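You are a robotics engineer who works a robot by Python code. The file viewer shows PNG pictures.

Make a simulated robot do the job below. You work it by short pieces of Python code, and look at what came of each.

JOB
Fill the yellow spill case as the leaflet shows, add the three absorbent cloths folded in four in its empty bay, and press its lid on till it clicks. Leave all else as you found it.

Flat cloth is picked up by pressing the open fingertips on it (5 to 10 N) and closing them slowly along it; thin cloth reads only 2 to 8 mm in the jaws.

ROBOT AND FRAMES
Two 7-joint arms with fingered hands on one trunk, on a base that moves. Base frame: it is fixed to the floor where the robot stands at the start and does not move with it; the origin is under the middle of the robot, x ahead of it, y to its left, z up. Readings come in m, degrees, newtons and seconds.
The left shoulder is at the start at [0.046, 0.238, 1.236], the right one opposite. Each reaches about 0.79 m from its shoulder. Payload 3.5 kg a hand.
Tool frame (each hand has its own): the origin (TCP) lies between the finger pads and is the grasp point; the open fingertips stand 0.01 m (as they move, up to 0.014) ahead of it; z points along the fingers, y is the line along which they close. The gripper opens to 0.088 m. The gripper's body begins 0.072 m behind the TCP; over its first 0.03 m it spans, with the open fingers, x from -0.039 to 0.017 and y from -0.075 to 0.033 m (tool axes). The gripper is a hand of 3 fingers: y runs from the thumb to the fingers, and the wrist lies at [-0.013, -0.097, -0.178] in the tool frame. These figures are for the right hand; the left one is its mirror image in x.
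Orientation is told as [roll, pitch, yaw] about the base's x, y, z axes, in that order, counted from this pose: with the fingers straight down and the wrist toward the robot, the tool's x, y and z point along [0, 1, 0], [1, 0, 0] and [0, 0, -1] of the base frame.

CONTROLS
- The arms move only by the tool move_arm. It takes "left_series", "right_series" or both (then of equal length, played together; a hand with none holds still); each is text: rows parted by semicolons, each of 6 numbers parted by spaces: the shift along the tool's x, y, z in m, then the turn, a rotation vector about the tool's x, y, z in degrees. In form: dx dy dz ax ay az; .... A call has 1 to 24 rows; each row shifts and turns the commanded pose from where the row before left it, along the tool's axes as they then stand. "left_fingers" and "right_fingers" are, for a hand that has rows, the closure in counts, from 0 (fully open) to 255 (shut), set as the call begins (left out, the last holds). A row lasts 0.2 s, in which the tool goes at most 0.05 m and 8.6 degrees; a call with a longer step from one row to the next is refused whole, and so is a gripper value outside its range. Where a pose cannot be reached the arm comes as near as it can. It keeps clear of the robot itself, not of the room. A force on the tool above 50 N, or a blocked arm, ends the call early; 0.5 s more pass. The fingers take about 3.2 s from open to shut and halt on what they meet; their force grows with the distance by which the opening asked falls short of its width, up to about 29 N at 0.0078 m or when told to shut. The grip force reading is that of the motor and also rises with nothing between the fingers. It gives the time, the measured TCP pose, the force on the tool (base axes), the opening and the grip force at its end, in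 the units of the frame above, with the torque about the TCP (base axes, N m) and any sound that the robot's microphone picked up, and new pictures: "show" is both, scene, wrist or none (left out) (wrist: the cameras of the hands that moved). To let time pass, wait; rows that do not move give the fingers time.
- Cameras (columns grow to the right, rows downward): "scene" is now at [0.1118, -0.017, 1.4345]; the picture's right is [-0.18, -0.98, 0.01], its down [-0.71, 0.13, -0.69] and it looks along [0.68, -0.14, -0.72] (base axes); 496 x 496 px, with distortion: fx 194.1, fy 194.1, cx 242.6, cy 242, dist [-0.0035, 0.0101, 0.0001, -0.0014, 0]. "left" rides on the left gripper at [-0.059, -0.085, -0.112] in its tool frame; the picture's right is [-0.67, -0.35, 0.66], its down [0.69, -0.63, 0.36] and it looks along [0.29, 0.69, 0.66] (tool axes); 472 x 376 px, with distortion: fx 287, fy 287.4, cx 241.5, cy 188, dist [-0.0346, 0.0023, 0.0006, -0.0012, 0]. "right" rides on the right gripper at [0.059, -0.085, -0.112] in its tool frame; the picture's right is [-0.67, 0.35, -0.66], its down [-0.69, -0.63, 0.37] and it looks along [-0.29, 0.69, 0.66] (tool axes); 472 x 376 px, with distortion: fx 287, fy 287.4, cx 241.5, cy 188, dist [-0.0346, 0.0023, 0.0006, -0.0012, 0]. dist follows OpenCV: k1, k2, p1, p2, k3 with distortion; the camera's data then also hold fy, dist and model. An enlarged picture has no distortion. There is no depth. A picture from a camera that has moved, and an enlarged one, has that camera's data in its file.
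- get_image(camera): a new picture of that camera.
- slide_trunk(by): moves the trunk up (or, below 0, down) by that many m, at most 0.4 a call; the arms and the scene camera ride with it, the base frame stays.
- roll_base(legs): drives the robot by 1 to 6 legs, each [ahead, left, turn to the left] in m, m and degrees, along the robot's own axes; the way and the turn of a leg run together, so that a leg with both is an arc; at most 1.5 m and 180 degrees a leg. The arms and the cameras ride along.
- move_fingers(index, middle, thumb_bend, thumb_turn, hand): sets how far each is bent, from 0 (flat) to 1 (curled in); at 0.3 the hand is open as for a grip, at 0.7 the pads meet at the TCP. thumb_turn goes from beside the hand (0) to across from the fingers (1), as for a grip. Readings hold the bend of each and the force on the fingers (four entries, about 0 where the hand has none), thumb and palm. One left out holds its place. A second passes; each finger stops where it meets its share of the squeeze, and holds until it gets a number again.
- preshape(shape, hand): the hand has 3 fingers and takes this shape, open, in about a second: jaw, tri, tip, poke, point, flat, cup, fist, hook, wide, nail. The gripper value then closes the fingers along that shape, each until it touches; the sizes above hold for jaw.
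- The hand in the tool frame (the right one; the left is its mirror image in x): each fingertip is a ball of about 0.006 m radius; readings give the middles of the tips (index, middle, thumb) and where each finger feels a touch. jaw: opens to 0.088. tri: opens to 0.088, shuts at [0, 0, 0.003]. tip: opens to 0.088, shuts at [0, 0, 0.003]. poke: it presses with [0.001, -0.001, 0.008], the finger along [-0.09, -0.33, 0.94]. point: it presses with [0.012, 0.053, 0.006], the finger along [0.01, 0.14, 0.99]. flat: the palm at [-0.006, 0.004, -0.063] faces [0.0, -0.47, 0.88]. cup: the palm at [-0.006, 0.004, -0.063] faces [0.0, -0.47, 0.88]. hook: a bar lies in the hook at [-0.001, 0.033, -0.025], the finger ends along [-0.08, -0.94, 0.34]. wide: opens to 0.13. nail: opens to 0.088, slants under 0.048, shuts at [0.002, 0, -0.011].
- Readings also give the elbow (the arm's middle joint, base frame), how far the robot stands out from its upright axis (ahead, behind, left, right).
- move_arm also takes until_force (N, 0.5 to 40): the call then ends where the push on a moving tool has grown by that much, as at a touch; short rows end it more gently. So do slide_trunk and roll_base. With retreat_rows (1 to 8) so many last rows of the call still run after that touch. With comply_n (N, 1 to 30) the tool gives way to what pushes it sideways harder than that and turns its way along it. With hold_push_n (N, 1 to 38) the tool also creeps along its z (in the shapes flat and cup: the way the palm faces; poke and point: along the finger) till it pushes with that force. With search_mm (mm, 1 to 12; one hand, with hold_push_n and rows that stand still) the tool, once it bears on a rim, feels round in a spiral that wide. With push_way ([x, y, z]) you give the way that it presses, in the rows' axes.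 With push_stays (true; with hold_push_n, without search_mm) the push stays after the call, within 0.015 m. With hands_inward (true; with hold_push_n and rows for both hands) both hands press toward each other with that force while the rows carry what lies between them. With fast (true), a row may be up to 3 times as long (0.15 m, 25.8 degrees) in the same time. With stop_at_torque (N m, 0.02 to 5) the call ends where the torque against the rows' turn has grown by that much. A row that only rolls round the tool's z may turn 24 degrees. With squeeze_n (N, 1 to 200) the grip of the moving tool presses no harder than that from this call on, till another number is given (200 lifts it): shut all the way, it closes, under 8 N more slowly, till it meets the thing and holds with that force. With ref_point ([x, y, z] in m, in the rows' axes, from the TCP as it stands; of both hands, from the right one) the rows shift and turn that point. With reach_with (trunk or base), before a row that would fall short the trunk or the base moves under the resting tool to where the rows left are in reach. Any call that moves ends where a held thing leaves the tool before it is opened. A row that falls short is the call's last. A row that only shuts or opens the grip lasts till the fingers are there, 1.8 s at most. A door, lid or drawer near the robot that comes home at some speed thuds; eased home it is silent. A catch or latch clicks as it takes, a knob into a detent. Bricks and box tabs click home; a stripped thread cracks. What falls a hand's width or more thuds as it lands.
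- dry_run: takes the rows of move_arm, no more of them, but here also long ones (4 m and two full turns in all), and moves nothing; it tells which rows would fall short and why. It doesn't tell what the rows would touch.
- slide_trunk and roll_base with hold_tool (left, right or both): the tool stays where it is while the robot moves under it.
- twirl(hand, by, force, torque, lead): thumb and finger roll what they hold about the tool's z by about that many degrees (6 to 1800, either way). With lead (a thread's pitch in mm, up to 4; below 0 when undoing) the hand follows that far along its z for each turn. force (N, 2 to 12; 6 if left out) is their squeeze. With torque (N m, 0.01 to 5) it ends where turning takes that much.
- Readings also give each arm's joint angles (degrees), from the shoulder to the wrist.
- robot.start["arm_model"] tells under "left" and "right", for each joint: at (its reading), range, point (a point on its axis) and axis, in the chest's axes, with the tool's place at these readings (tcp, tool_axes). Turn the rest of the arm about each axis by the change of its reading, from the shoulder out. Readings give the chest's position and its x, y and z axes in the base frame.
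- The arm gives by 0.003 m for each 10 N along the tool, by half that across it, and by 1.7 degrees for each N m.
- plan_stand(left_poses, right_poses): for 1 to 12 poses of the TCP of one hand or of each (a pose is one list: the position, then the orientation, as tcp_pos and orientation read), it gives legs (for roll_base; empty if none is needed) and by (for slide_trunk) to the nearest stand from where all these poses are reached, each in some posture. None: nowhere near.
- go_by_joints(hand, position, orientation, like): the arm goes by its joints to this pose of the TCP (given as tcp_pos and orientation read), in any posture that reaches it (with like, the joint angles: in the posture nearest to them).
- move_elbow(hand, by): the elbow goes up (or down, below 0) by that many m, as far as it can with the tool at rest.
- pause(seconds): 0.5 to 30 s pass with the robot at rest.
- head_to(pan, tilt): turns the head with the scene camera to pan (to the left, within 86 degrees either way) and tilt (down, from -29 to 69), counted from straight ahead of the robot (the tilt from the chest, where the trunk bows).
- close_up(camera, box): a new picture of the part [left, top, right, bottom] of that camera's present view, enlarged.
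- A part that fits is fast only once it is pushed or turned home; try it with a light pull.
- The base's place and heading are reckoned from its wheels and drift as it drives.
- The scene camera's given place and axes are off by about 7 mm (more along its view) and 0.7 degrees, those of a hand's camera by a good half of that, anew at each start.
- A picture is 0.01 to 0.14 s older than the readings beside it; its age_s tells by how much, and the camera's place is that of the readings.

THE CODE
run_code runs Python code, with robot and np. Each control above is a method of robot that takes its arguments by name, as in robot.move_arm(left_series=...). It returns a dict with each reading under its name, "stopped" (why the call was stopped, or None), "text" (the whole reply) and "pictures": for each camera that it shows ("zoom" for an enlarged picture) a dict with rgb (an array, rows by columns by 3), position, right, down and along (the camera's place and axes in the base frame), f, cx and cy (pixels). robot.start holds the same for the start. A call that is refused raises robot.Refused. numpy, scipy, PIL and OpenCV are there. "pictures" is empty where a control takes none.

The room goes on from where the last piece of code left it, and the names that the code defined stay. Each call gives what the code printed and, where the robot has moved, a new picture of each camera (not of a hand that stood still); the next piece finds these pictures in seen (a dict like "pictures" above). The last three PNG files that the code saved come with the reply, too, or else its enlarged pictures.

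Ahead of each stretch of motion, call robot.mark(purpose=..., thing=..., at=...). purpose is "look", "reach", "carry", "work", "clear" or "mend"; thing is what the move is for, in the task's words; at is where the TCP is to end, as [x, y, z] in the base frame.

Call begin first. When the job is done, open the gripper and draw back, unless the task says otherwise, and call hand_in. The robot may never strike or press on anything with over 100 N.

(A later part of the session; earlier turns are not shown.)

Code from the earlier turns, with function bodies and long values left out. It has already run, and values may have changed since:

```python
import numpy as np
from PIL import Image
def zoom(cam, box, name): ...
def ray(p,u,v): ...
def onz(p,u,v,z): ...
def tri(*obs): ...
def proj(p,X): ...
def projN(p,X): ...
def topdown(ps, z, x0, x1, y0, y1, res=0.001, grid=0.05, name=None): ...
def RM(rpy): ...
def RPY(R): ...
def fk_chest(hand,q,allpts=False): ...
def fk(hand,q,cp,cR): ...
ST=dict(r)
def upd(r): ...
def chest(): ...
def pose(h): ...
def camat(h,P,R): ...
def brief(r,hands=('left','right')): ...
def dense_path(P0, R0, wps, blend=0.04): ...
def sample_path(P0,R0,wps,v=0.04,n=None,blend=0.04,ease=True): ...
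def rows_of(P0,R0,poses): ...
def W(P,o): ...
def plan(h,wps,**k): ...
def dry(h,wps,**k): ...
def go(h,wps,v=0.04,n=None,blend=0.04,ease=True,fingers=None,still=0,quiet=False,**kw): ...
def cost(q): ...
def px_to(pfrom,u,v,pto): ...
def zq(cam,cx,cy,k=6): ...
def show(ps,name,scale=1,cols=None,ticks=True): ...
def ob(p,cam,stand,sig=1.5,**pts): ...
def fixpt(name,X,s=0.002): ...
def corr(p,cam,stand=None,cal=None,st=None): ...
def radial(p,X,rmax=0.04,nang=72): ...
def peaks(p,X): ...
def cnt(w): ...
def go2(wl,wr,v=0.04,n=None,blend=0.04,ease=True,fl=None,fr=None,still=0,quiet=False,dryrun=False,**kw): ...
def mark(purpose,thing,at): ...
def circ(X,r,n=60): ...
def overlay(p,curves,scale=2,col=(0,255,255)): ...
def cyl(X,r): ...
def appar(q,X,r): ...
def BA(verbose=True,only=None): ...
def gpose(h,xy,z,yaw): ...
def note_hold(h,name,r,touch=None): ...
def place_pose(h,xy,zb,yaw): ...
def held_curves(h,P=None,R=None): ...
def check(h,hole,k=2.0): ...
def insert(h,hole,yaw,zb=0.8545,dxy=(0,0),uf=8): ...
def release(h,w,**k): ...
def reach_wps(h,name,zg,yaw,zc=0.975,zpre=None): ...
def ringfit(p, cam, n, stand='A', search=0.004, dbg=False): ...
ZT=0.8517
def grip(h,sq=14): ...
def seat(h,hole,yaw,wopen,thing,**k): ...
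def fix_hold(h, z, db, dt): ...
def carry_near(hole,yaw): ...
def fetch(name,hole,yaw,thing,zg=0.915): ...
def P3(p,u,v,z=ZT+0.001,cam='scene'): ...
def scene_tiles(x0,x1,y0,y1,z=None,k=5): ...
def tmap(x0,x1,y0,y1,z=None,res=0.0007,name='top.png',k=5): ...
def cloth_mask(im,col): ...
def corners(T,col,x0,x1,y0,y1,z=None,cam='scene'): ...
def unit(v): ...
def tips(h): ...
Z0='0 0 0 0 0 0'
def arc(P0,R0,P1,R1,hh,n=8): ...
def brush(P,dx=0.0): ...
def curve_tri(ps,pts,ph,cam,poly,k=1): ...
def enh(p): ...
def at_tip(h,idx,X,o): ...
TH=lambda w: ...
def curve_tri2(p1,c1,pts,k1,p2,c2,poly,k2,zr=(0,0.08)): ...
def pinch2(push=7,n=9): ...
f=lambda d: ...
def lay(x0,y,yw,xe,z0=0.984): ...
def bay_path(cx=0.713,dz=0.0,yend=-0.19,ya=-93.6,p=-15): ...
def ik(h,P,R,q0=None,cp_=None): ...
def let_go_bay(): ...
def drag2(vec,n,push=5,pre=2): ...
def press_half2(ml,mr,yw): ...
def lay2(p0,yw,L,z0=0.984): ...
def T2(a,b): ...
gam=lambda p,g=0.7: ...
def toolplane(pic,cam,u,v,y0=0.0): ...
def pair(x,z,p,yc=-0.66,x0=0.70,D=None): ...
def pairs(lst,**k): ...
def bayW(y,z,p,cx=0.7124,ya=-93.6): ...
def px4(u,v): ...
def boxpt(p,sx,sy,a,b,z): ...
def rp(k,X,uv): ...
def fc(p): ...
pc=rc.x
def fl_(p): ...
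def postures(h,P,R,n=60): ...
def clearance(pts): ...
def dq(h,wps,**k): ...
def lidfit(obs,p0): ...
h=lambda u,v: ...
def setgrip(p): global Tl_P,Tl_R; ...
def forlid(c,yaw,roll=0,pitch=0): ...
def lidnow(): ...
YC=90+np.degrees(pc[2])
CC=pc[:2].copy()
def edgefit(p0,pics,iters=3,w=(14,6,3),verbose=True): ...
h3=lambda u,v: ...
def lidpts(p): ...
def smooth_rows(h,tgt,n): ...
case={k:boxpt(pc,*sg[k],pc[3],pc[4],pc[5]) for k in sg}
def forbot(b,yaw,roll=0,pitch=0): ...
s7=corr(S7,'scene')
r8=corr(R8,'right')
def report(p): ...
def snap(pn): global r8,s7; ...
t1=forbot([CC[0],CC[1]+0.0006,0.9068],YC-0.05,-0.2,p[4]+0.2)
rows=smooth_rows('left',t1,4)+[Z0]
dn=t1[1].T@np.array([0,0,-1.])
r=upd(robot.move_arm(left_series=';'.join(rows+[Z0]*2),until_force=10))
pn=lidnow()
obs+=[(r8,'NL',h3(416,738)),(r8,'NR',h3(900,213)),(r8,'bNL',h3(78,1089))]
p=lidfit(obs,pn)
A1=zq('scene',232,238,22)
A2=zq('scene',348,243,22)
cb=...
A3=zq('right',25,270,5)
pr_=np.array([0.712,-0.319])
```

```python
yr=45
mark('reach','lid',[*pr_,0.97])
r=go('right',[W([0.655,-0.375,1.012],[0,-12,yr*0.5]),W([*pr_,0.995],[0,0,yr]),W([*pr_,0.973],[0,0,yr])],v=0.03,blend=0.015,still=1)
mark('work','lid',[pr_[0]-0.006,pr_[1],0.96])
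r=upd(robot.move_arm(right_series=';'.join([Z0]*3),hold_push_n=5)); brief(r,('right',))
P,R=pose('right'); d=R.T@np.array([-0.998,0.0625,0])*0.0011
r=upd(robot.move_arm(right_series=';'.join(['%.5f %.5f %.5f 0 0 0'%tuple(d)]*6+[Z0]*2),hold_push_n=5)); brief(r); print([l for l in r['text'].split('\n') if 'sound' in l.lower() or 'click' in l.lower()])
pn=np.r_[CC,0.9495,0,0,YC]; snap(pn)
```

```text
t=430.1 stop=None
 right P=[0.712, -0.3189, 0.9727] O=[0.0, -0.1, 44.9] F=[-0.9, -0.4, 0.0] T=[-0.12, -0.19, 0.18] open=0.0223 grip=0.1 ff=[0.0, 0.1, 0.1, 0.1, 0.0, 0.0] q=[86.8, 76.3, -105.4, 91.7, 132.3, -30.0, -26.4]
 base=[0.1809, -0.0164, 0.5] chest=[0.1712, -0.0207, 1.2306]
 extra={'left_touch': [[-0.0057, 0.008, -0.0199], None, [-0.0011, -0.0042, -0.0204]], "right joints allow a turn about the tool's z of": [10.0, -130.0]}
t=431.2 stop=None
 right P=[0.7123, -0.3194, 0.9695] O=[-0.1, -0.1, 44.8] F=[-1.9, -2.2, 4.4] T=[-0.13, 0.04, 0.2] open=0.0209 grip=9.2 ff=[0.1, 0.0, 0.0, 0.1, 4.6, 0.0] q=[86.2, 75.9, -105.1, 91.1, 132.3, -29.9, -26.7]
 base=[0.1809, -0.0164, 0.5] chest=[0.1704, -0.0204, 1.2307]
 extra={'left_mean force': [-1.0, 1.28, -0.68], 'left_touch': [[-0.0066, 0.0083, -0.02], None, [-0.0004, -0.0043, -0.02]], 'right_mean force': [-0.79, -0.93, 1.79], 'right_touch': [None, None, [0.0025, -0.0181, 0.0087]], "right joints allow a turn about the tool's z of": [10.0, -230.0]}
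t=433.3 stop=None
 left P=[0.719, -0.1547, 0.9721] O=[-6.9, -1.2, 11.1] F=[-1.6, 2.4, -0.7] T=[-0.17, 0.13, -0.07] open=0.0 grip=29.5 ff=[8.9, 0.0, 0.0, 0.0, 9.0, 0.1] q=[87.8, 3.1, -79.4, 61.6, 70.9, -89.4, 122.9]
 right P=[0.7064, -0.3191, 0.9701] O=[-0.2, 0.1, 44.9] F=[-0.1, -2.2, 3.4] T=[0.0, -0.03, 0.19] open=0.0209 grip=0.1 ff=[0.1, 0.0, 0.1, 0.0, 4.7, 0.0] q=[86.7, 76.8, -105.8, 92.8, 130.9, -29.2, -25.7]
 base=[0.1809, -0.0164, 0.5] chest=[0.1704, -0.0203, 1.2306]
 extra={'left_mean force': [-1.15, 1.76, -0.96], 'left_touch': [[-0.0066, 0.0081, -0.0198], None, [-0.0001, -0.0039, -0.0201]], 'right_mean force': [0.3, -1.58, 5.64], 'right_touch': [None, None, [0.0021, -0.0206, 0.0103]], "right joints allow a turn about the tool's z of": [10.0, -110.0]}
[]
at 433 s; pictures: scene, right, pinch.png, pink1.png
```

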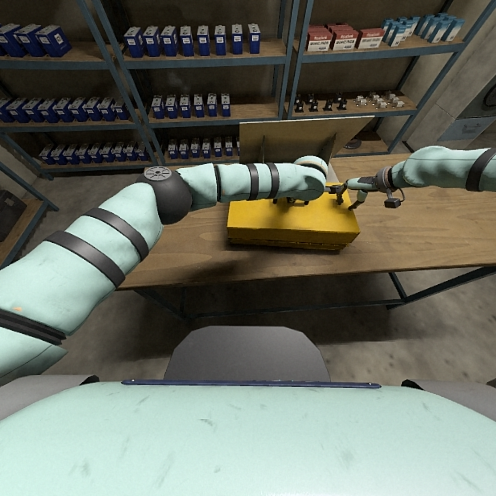

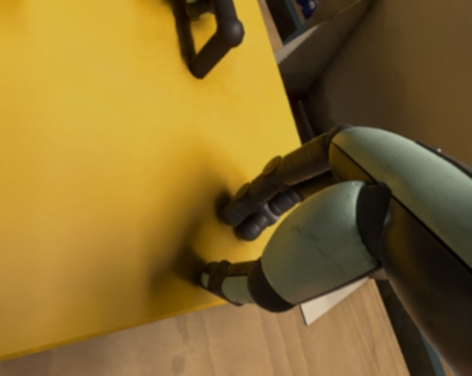

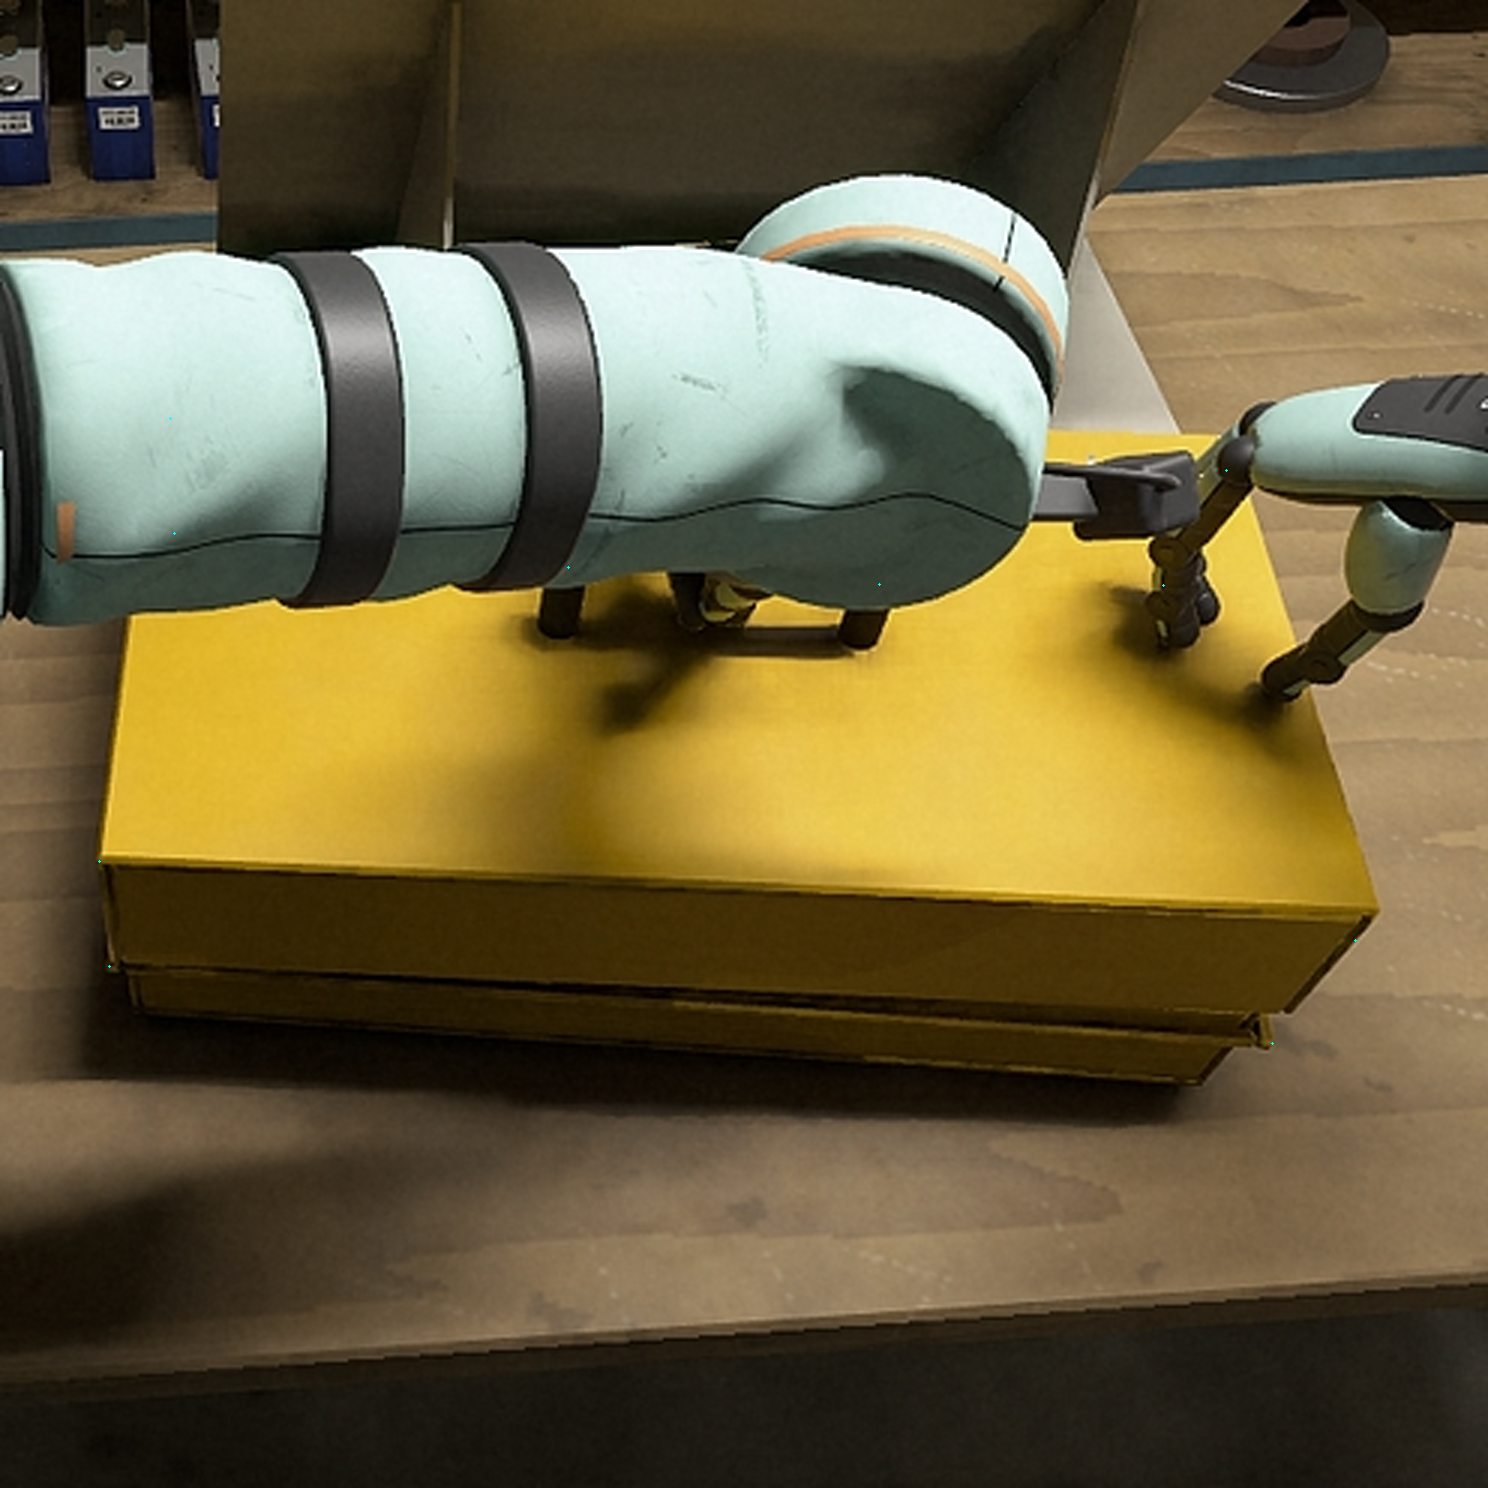

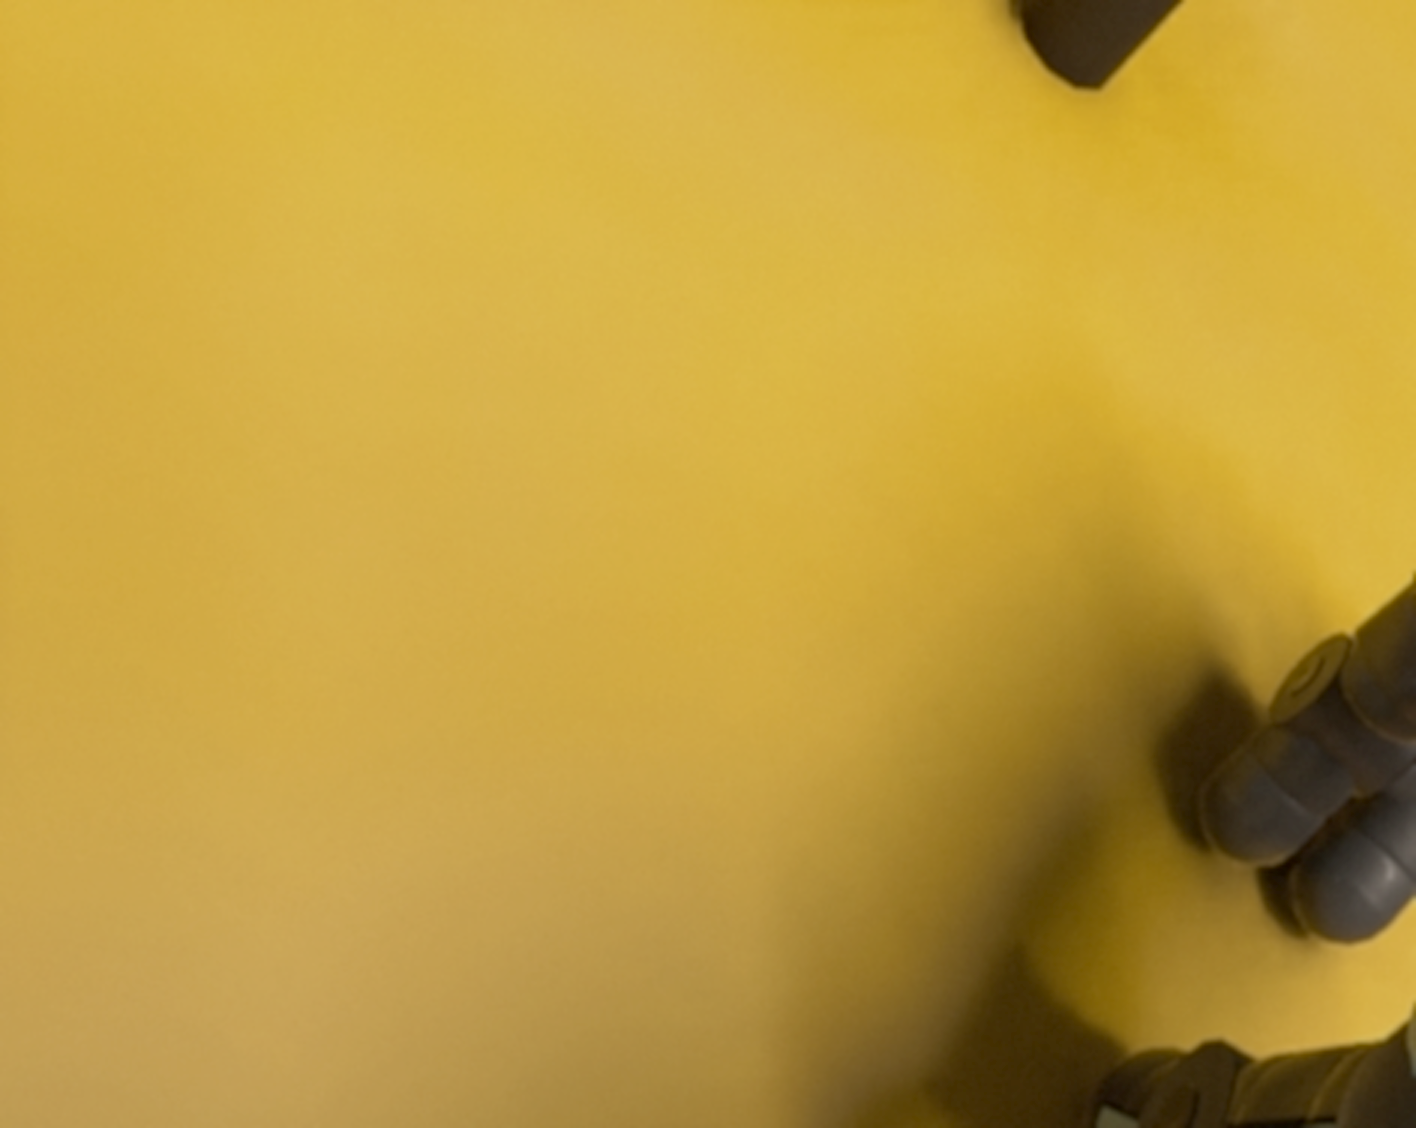

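```python
hk=np.array([0.8225,-0.352])
wr=[W([0.73,-0.33,0.985],[0,0,45]),W([0.81,-0.351,0.985],[0,0,45]),W([*hk,0.972],[0,0,45]),W([*hk,0.951],[0,0,45])]
t=dq('right',wr); print(t)
if 'every' in t:
    mark('reach','lid',wr[-1][0])
    r=go('right',wr,v=0.022,blend=0.008,still=1); print(tips('right'))
    snap(pn)
    show([gam(zq('right',220,230,2.5),0.7),gam(zq('scene',345,190,12),0.7)],'pink1.png',scale=2)
```

```text
every row is in reach
t=436.3 stop=None
 right P=[0.8215, -0.3507, 0.9491] O=[0.0, 0.0, 44.9] F=[-1.9, -1.8, -1.2] T=[0.27, -0.29, 0.13] open=0.0202 grip=0.0 ff=[0.0, 0.0, 0.1, 0.1, 0.0, 0.0] q=[71.5, 52.9, -76.2, 43.6, 140.8, -58.5, -39.0]
 base=[0.1809, -0.0164, 0.5] chest=[0.1717, -0.0205, 1.2302]
 extra={'left_touch': [[-0.0055, 0.0082, -0.0199], None, [-0.0019, -0.0038, -0.0194]], "right joints allow a turn about the tool's z of": [30.0, -10.0]}
[[ 0.8284 -0.3368  0.9451]
 [ 0.8392 -0.3458  0.9451]
 [ 0.8085 -0.3631  0.9464]]
at 436 s; pictures: scene, right, pinch.png, pink1.png
```

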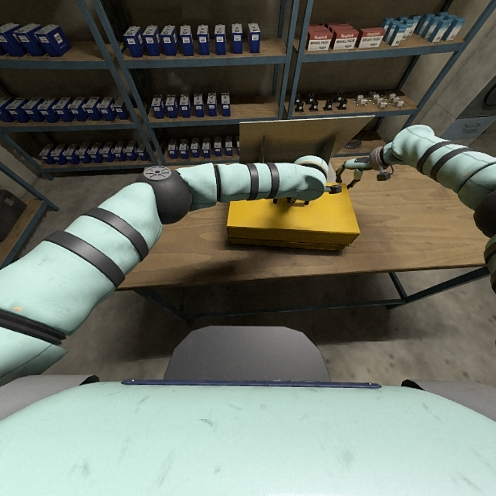

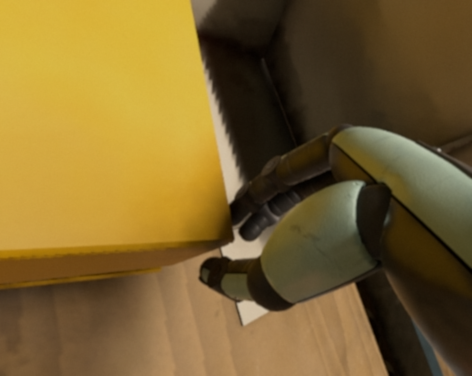

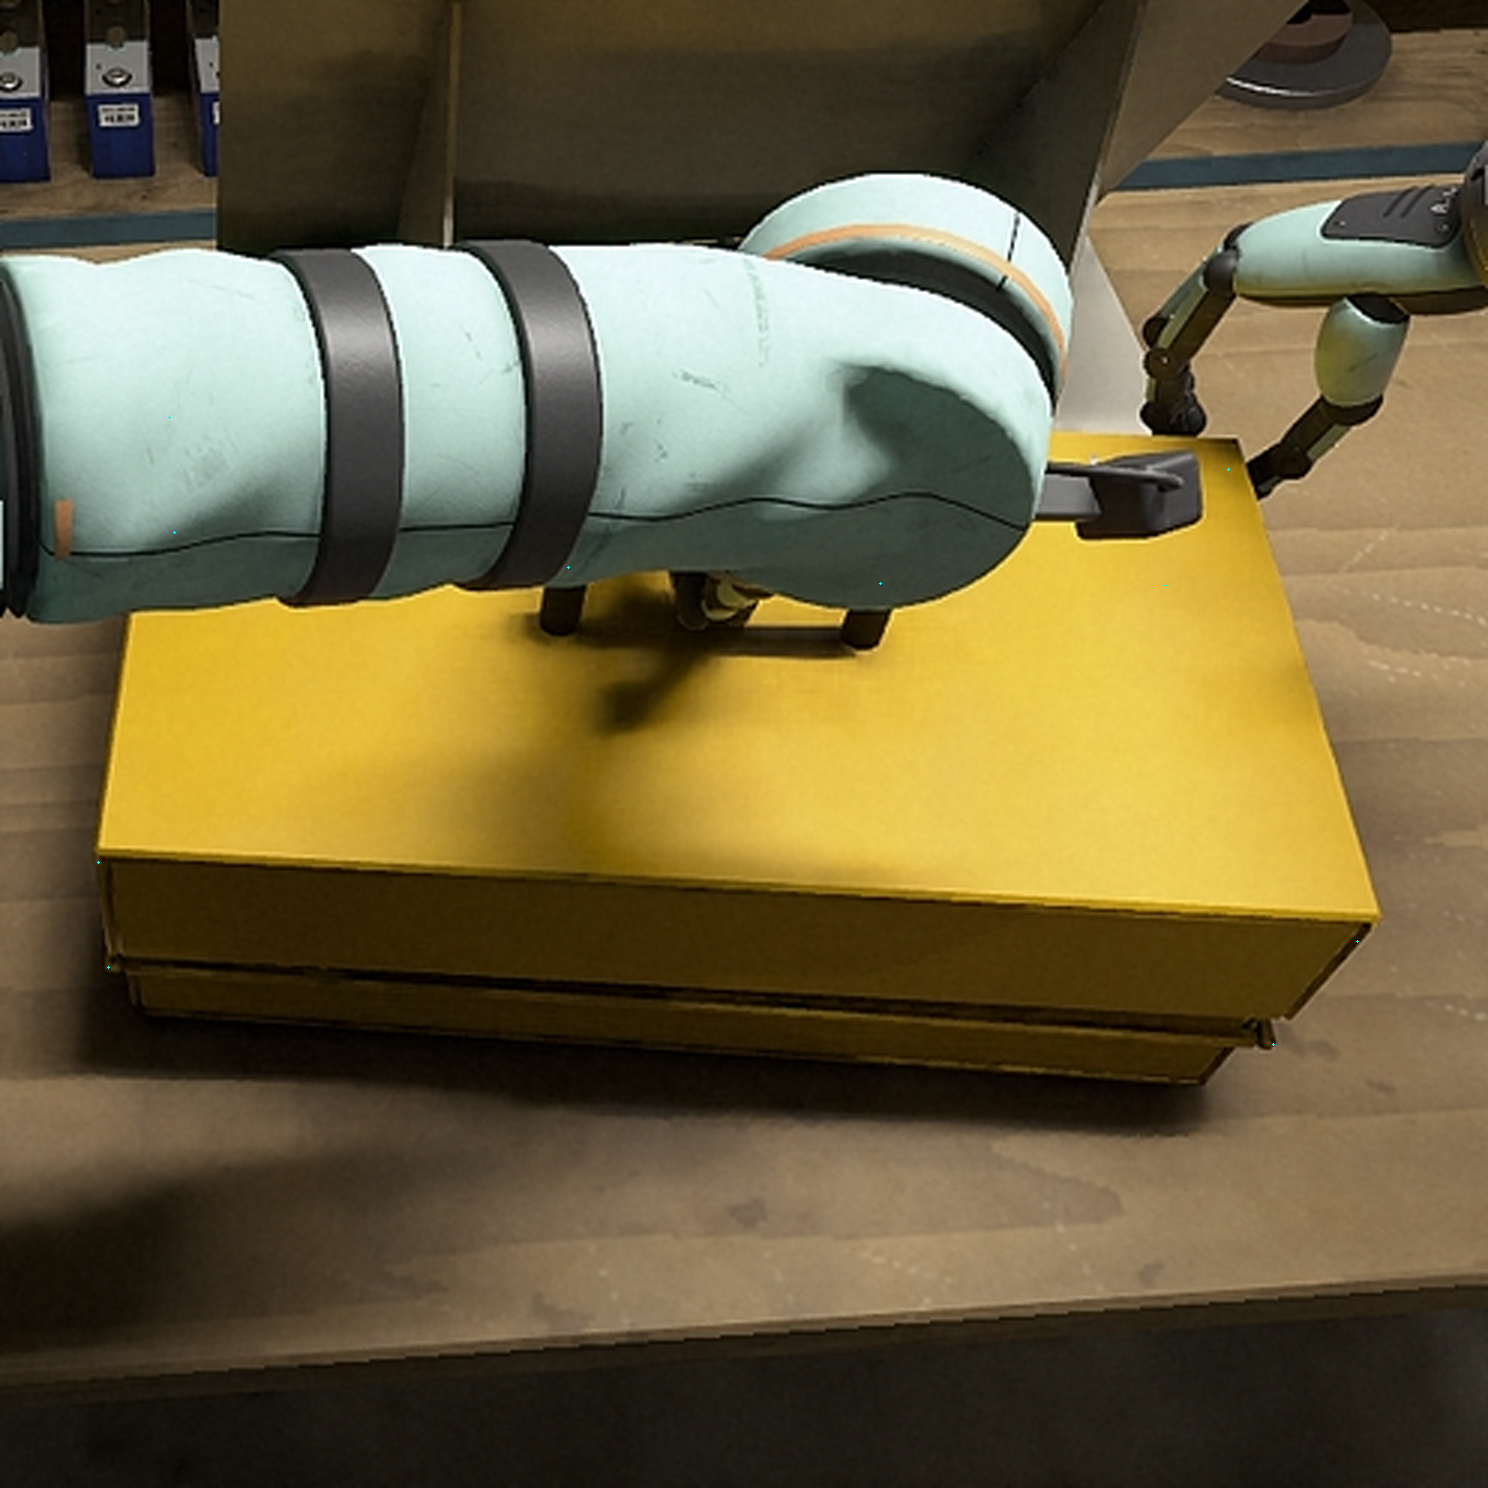

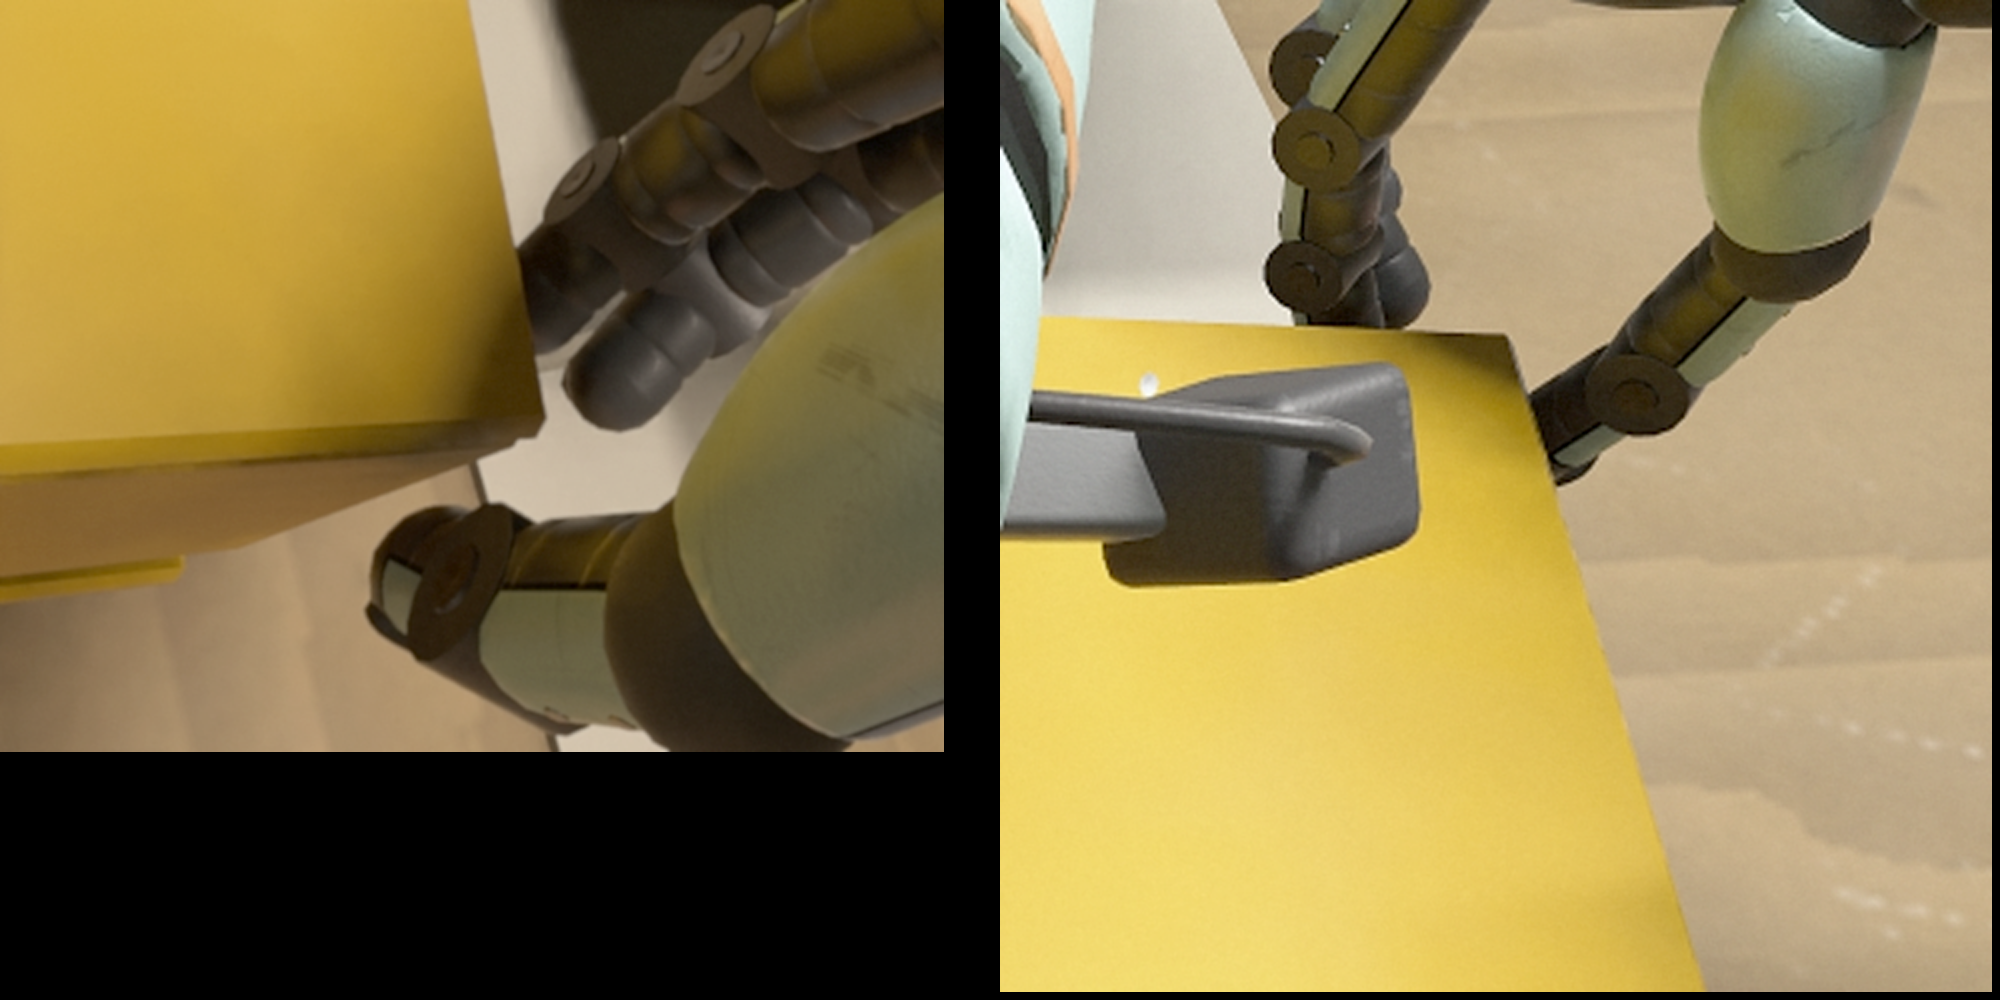

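```python
R9=zq('right',220,230,2.5); r9=corr(R9,'right')
obs=[(s7,k,h3(*uv)) for k,uv in dict(FL=(99,848),NL=(1378,912),NR=(1237,439),bFL=(108,955),bNL=(1288,1019)).items()]
obs+=[(r9,'NR',h(540,417)),(r9,'bNR',h(243,548))]
p=lidfit(obs,p); report(p)
print('ledge FR',onz(r9,*h(182,562),0.889), boxpt(pc,1,-1,0.105,0.1962,0.889))
A1=zq('scene',232,238,22); A2=zq('scene',348,243,22)
cb=np.array([boxpt(pc,-1,sy,pc[3]+0.0013,pc[4]+0.0013,ZT) for sy in (1,-1)]+list(case.values())+list(lidpts(p).values()))
show([(255*(overlay(corr(a,'scene'),[cb],scale=2)/255.)**0.55).astype(np.uint8) for a in (A1,A2)],'pinch.png')
print(ST['left_finger forces'],ST['left_ft_force'])
```

```text
lid [ 0.7209 -0.1536  0.9606] [-0.23 -0.1  87.21] res mm [-0.2 -0.3 -0.4  0.6 -0.5 -0.   0.2 -0.   0.7  0.2  1.   0.  -0.3  0. ]
  near-left  dx -2.2 dy -1.3 z 0.9011
  far-left   dx -2.3 dy 1.6 z 0.9019
  near-right dx 3.2 dy -1.3 z 0.9004
  far-right  dx 3.2 dy 1.6 z 0.9012
ledge FR [ 0.815  -0.3525  0.889 ] [ 0.8132 -0.356   0.889 ]
[9.0, 0.0, 0.0, 0.0, 9.6, 0.0] [-1.8, 1.0, -2.3]
at 436 s; pictures: pinch.png
```

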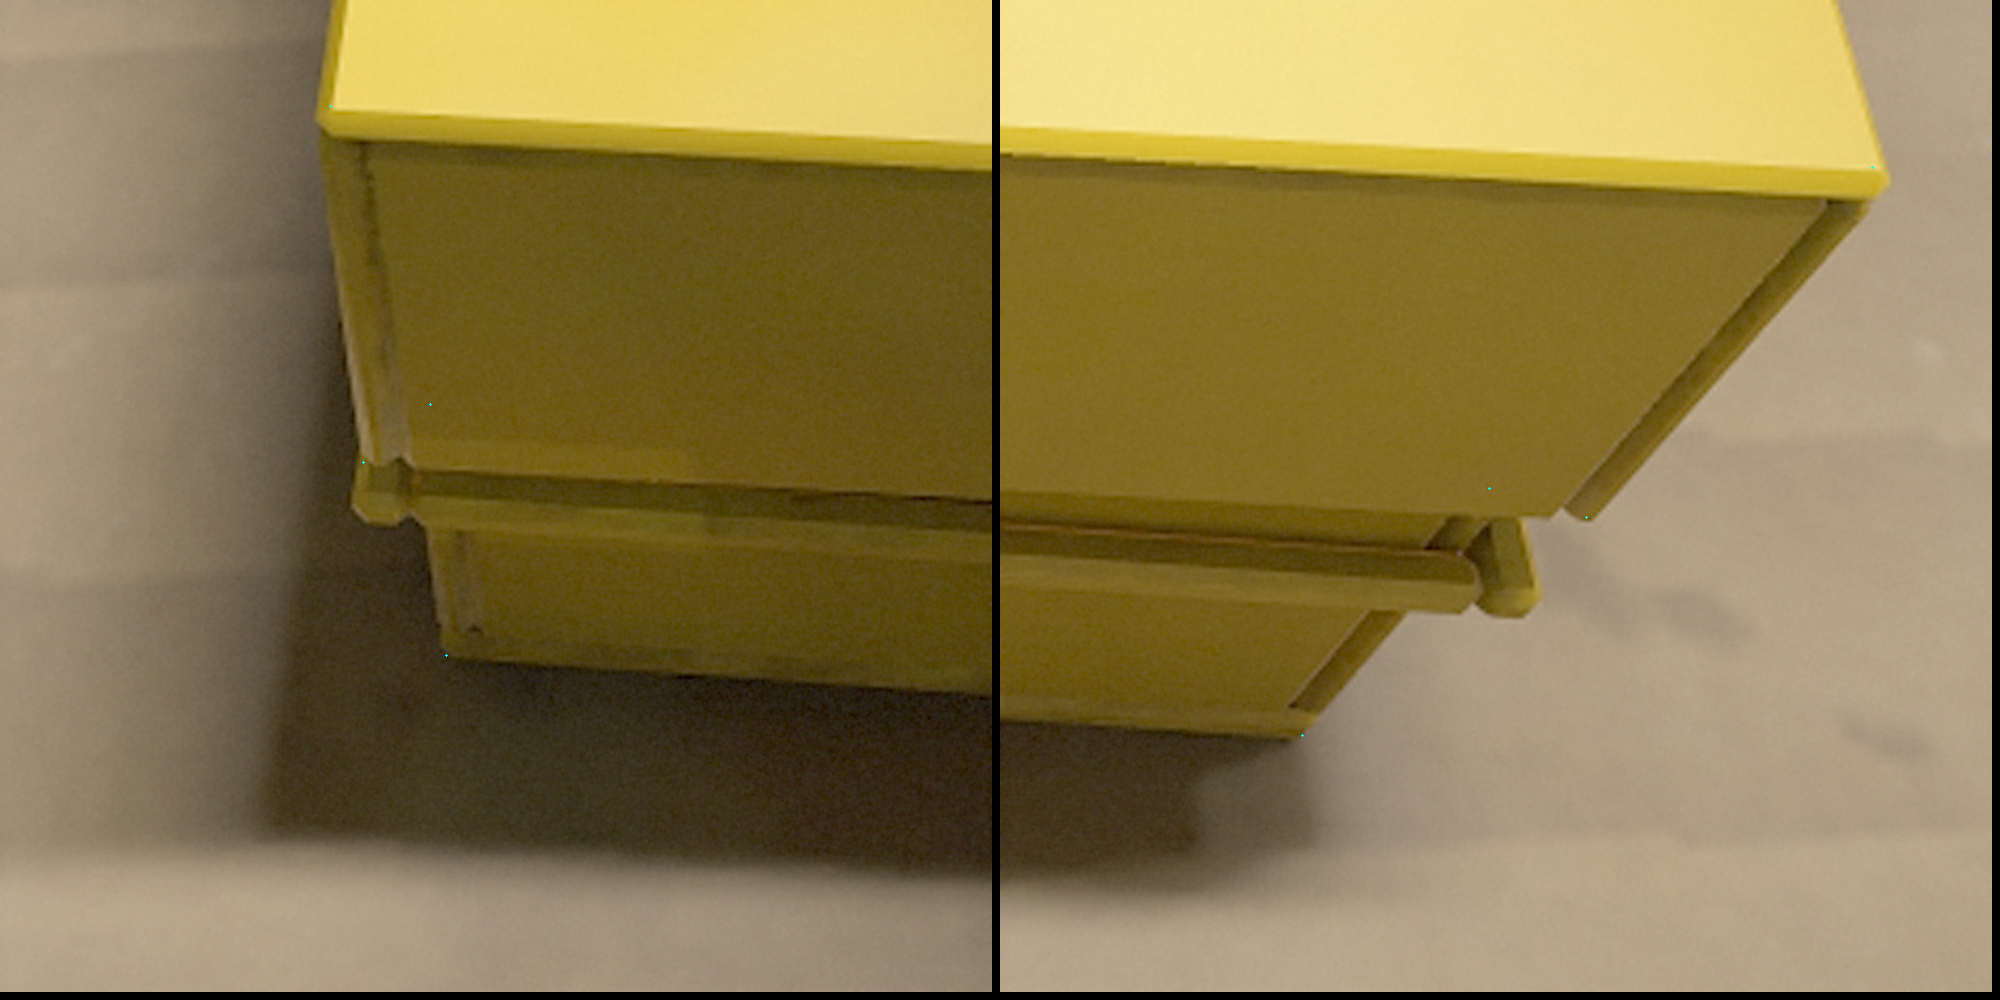

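```python
P,R=pose('right'); d=R.T@np.array([-0.998,0.0625,0])
mark('work','lid',P+[-0.008,0,0])
r=upd(robot.move_arm(right_series=';'.join(['%.5f %.5f %.5f 0 0 0'%tuple(d*k) for k in (0.002,0.002,0.0015,0.001,0.0008,0.0006)]+[Z0]*2))); brief(r); print(tips('right'))
snap(pn); R9=zq('right',220,230,2.5); r9=corr(R9,'right')
A1=zq('scene',232,238,22); A2=zq('scene',348,243,22)
show([gam(A1,0.55),gam(A2,0.55)],'pink1.png',scale=2); show([gam(R9)],'pink2.png',scale=2)
```

```text
t=437.9 stop=None
 left P=[0.7194, -0.155, 0.9716] O=[-6.9, -1.2, 11.1] F=[-1.4, 1.2, -2.9] T=[-0.1, -0.03, -0.06] open=0.0 grip=29.2 ff=[9.1, 0.1, 0.0, 0.0, 9.7, 0.0] q=[87.9, 3.2, -79.4, 61.9, 70.9, -89.6, 123.2]
 right P=[0.8135, -0.3498, 0.9489] O=[0.1, 0.0, 44.9] F=[-1.5, -1.9, -1.3] T=[0.32, -0.26, 0.18] open=0.0202 grip=0.1 ff=[0.0, 0.0, 0.1, 0.0, 0.0, 0.0] q=[70.9, 55.5, -76.8, 48.6, 139.4, -56.4, -37.4]
 base=[0.1809, -0.0164, 0.5] chest=[0.1719, -0.0206, 1.2302]
 extra={'left_mean force': [-1.39, 1.16, -2.96], 'left_touch': [[-0.0051, 0.0088, -0.02], None, [-0.0018, -0.0041, -0.0197]], 'right_mean force': [-1.32, -1.77, -1.26], "right joints allow a turn about the tool's z of": [30.0, -10.0]}
[[ 0.8204 -0.3359  0.9449]
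 [ 0.8312 -0.3449  0.9449]
 [ 0.8005 -0.3622  0.9462]]
at 438 s; pictures: scene, right, pinch.png, pink1.png, pink2.png
```

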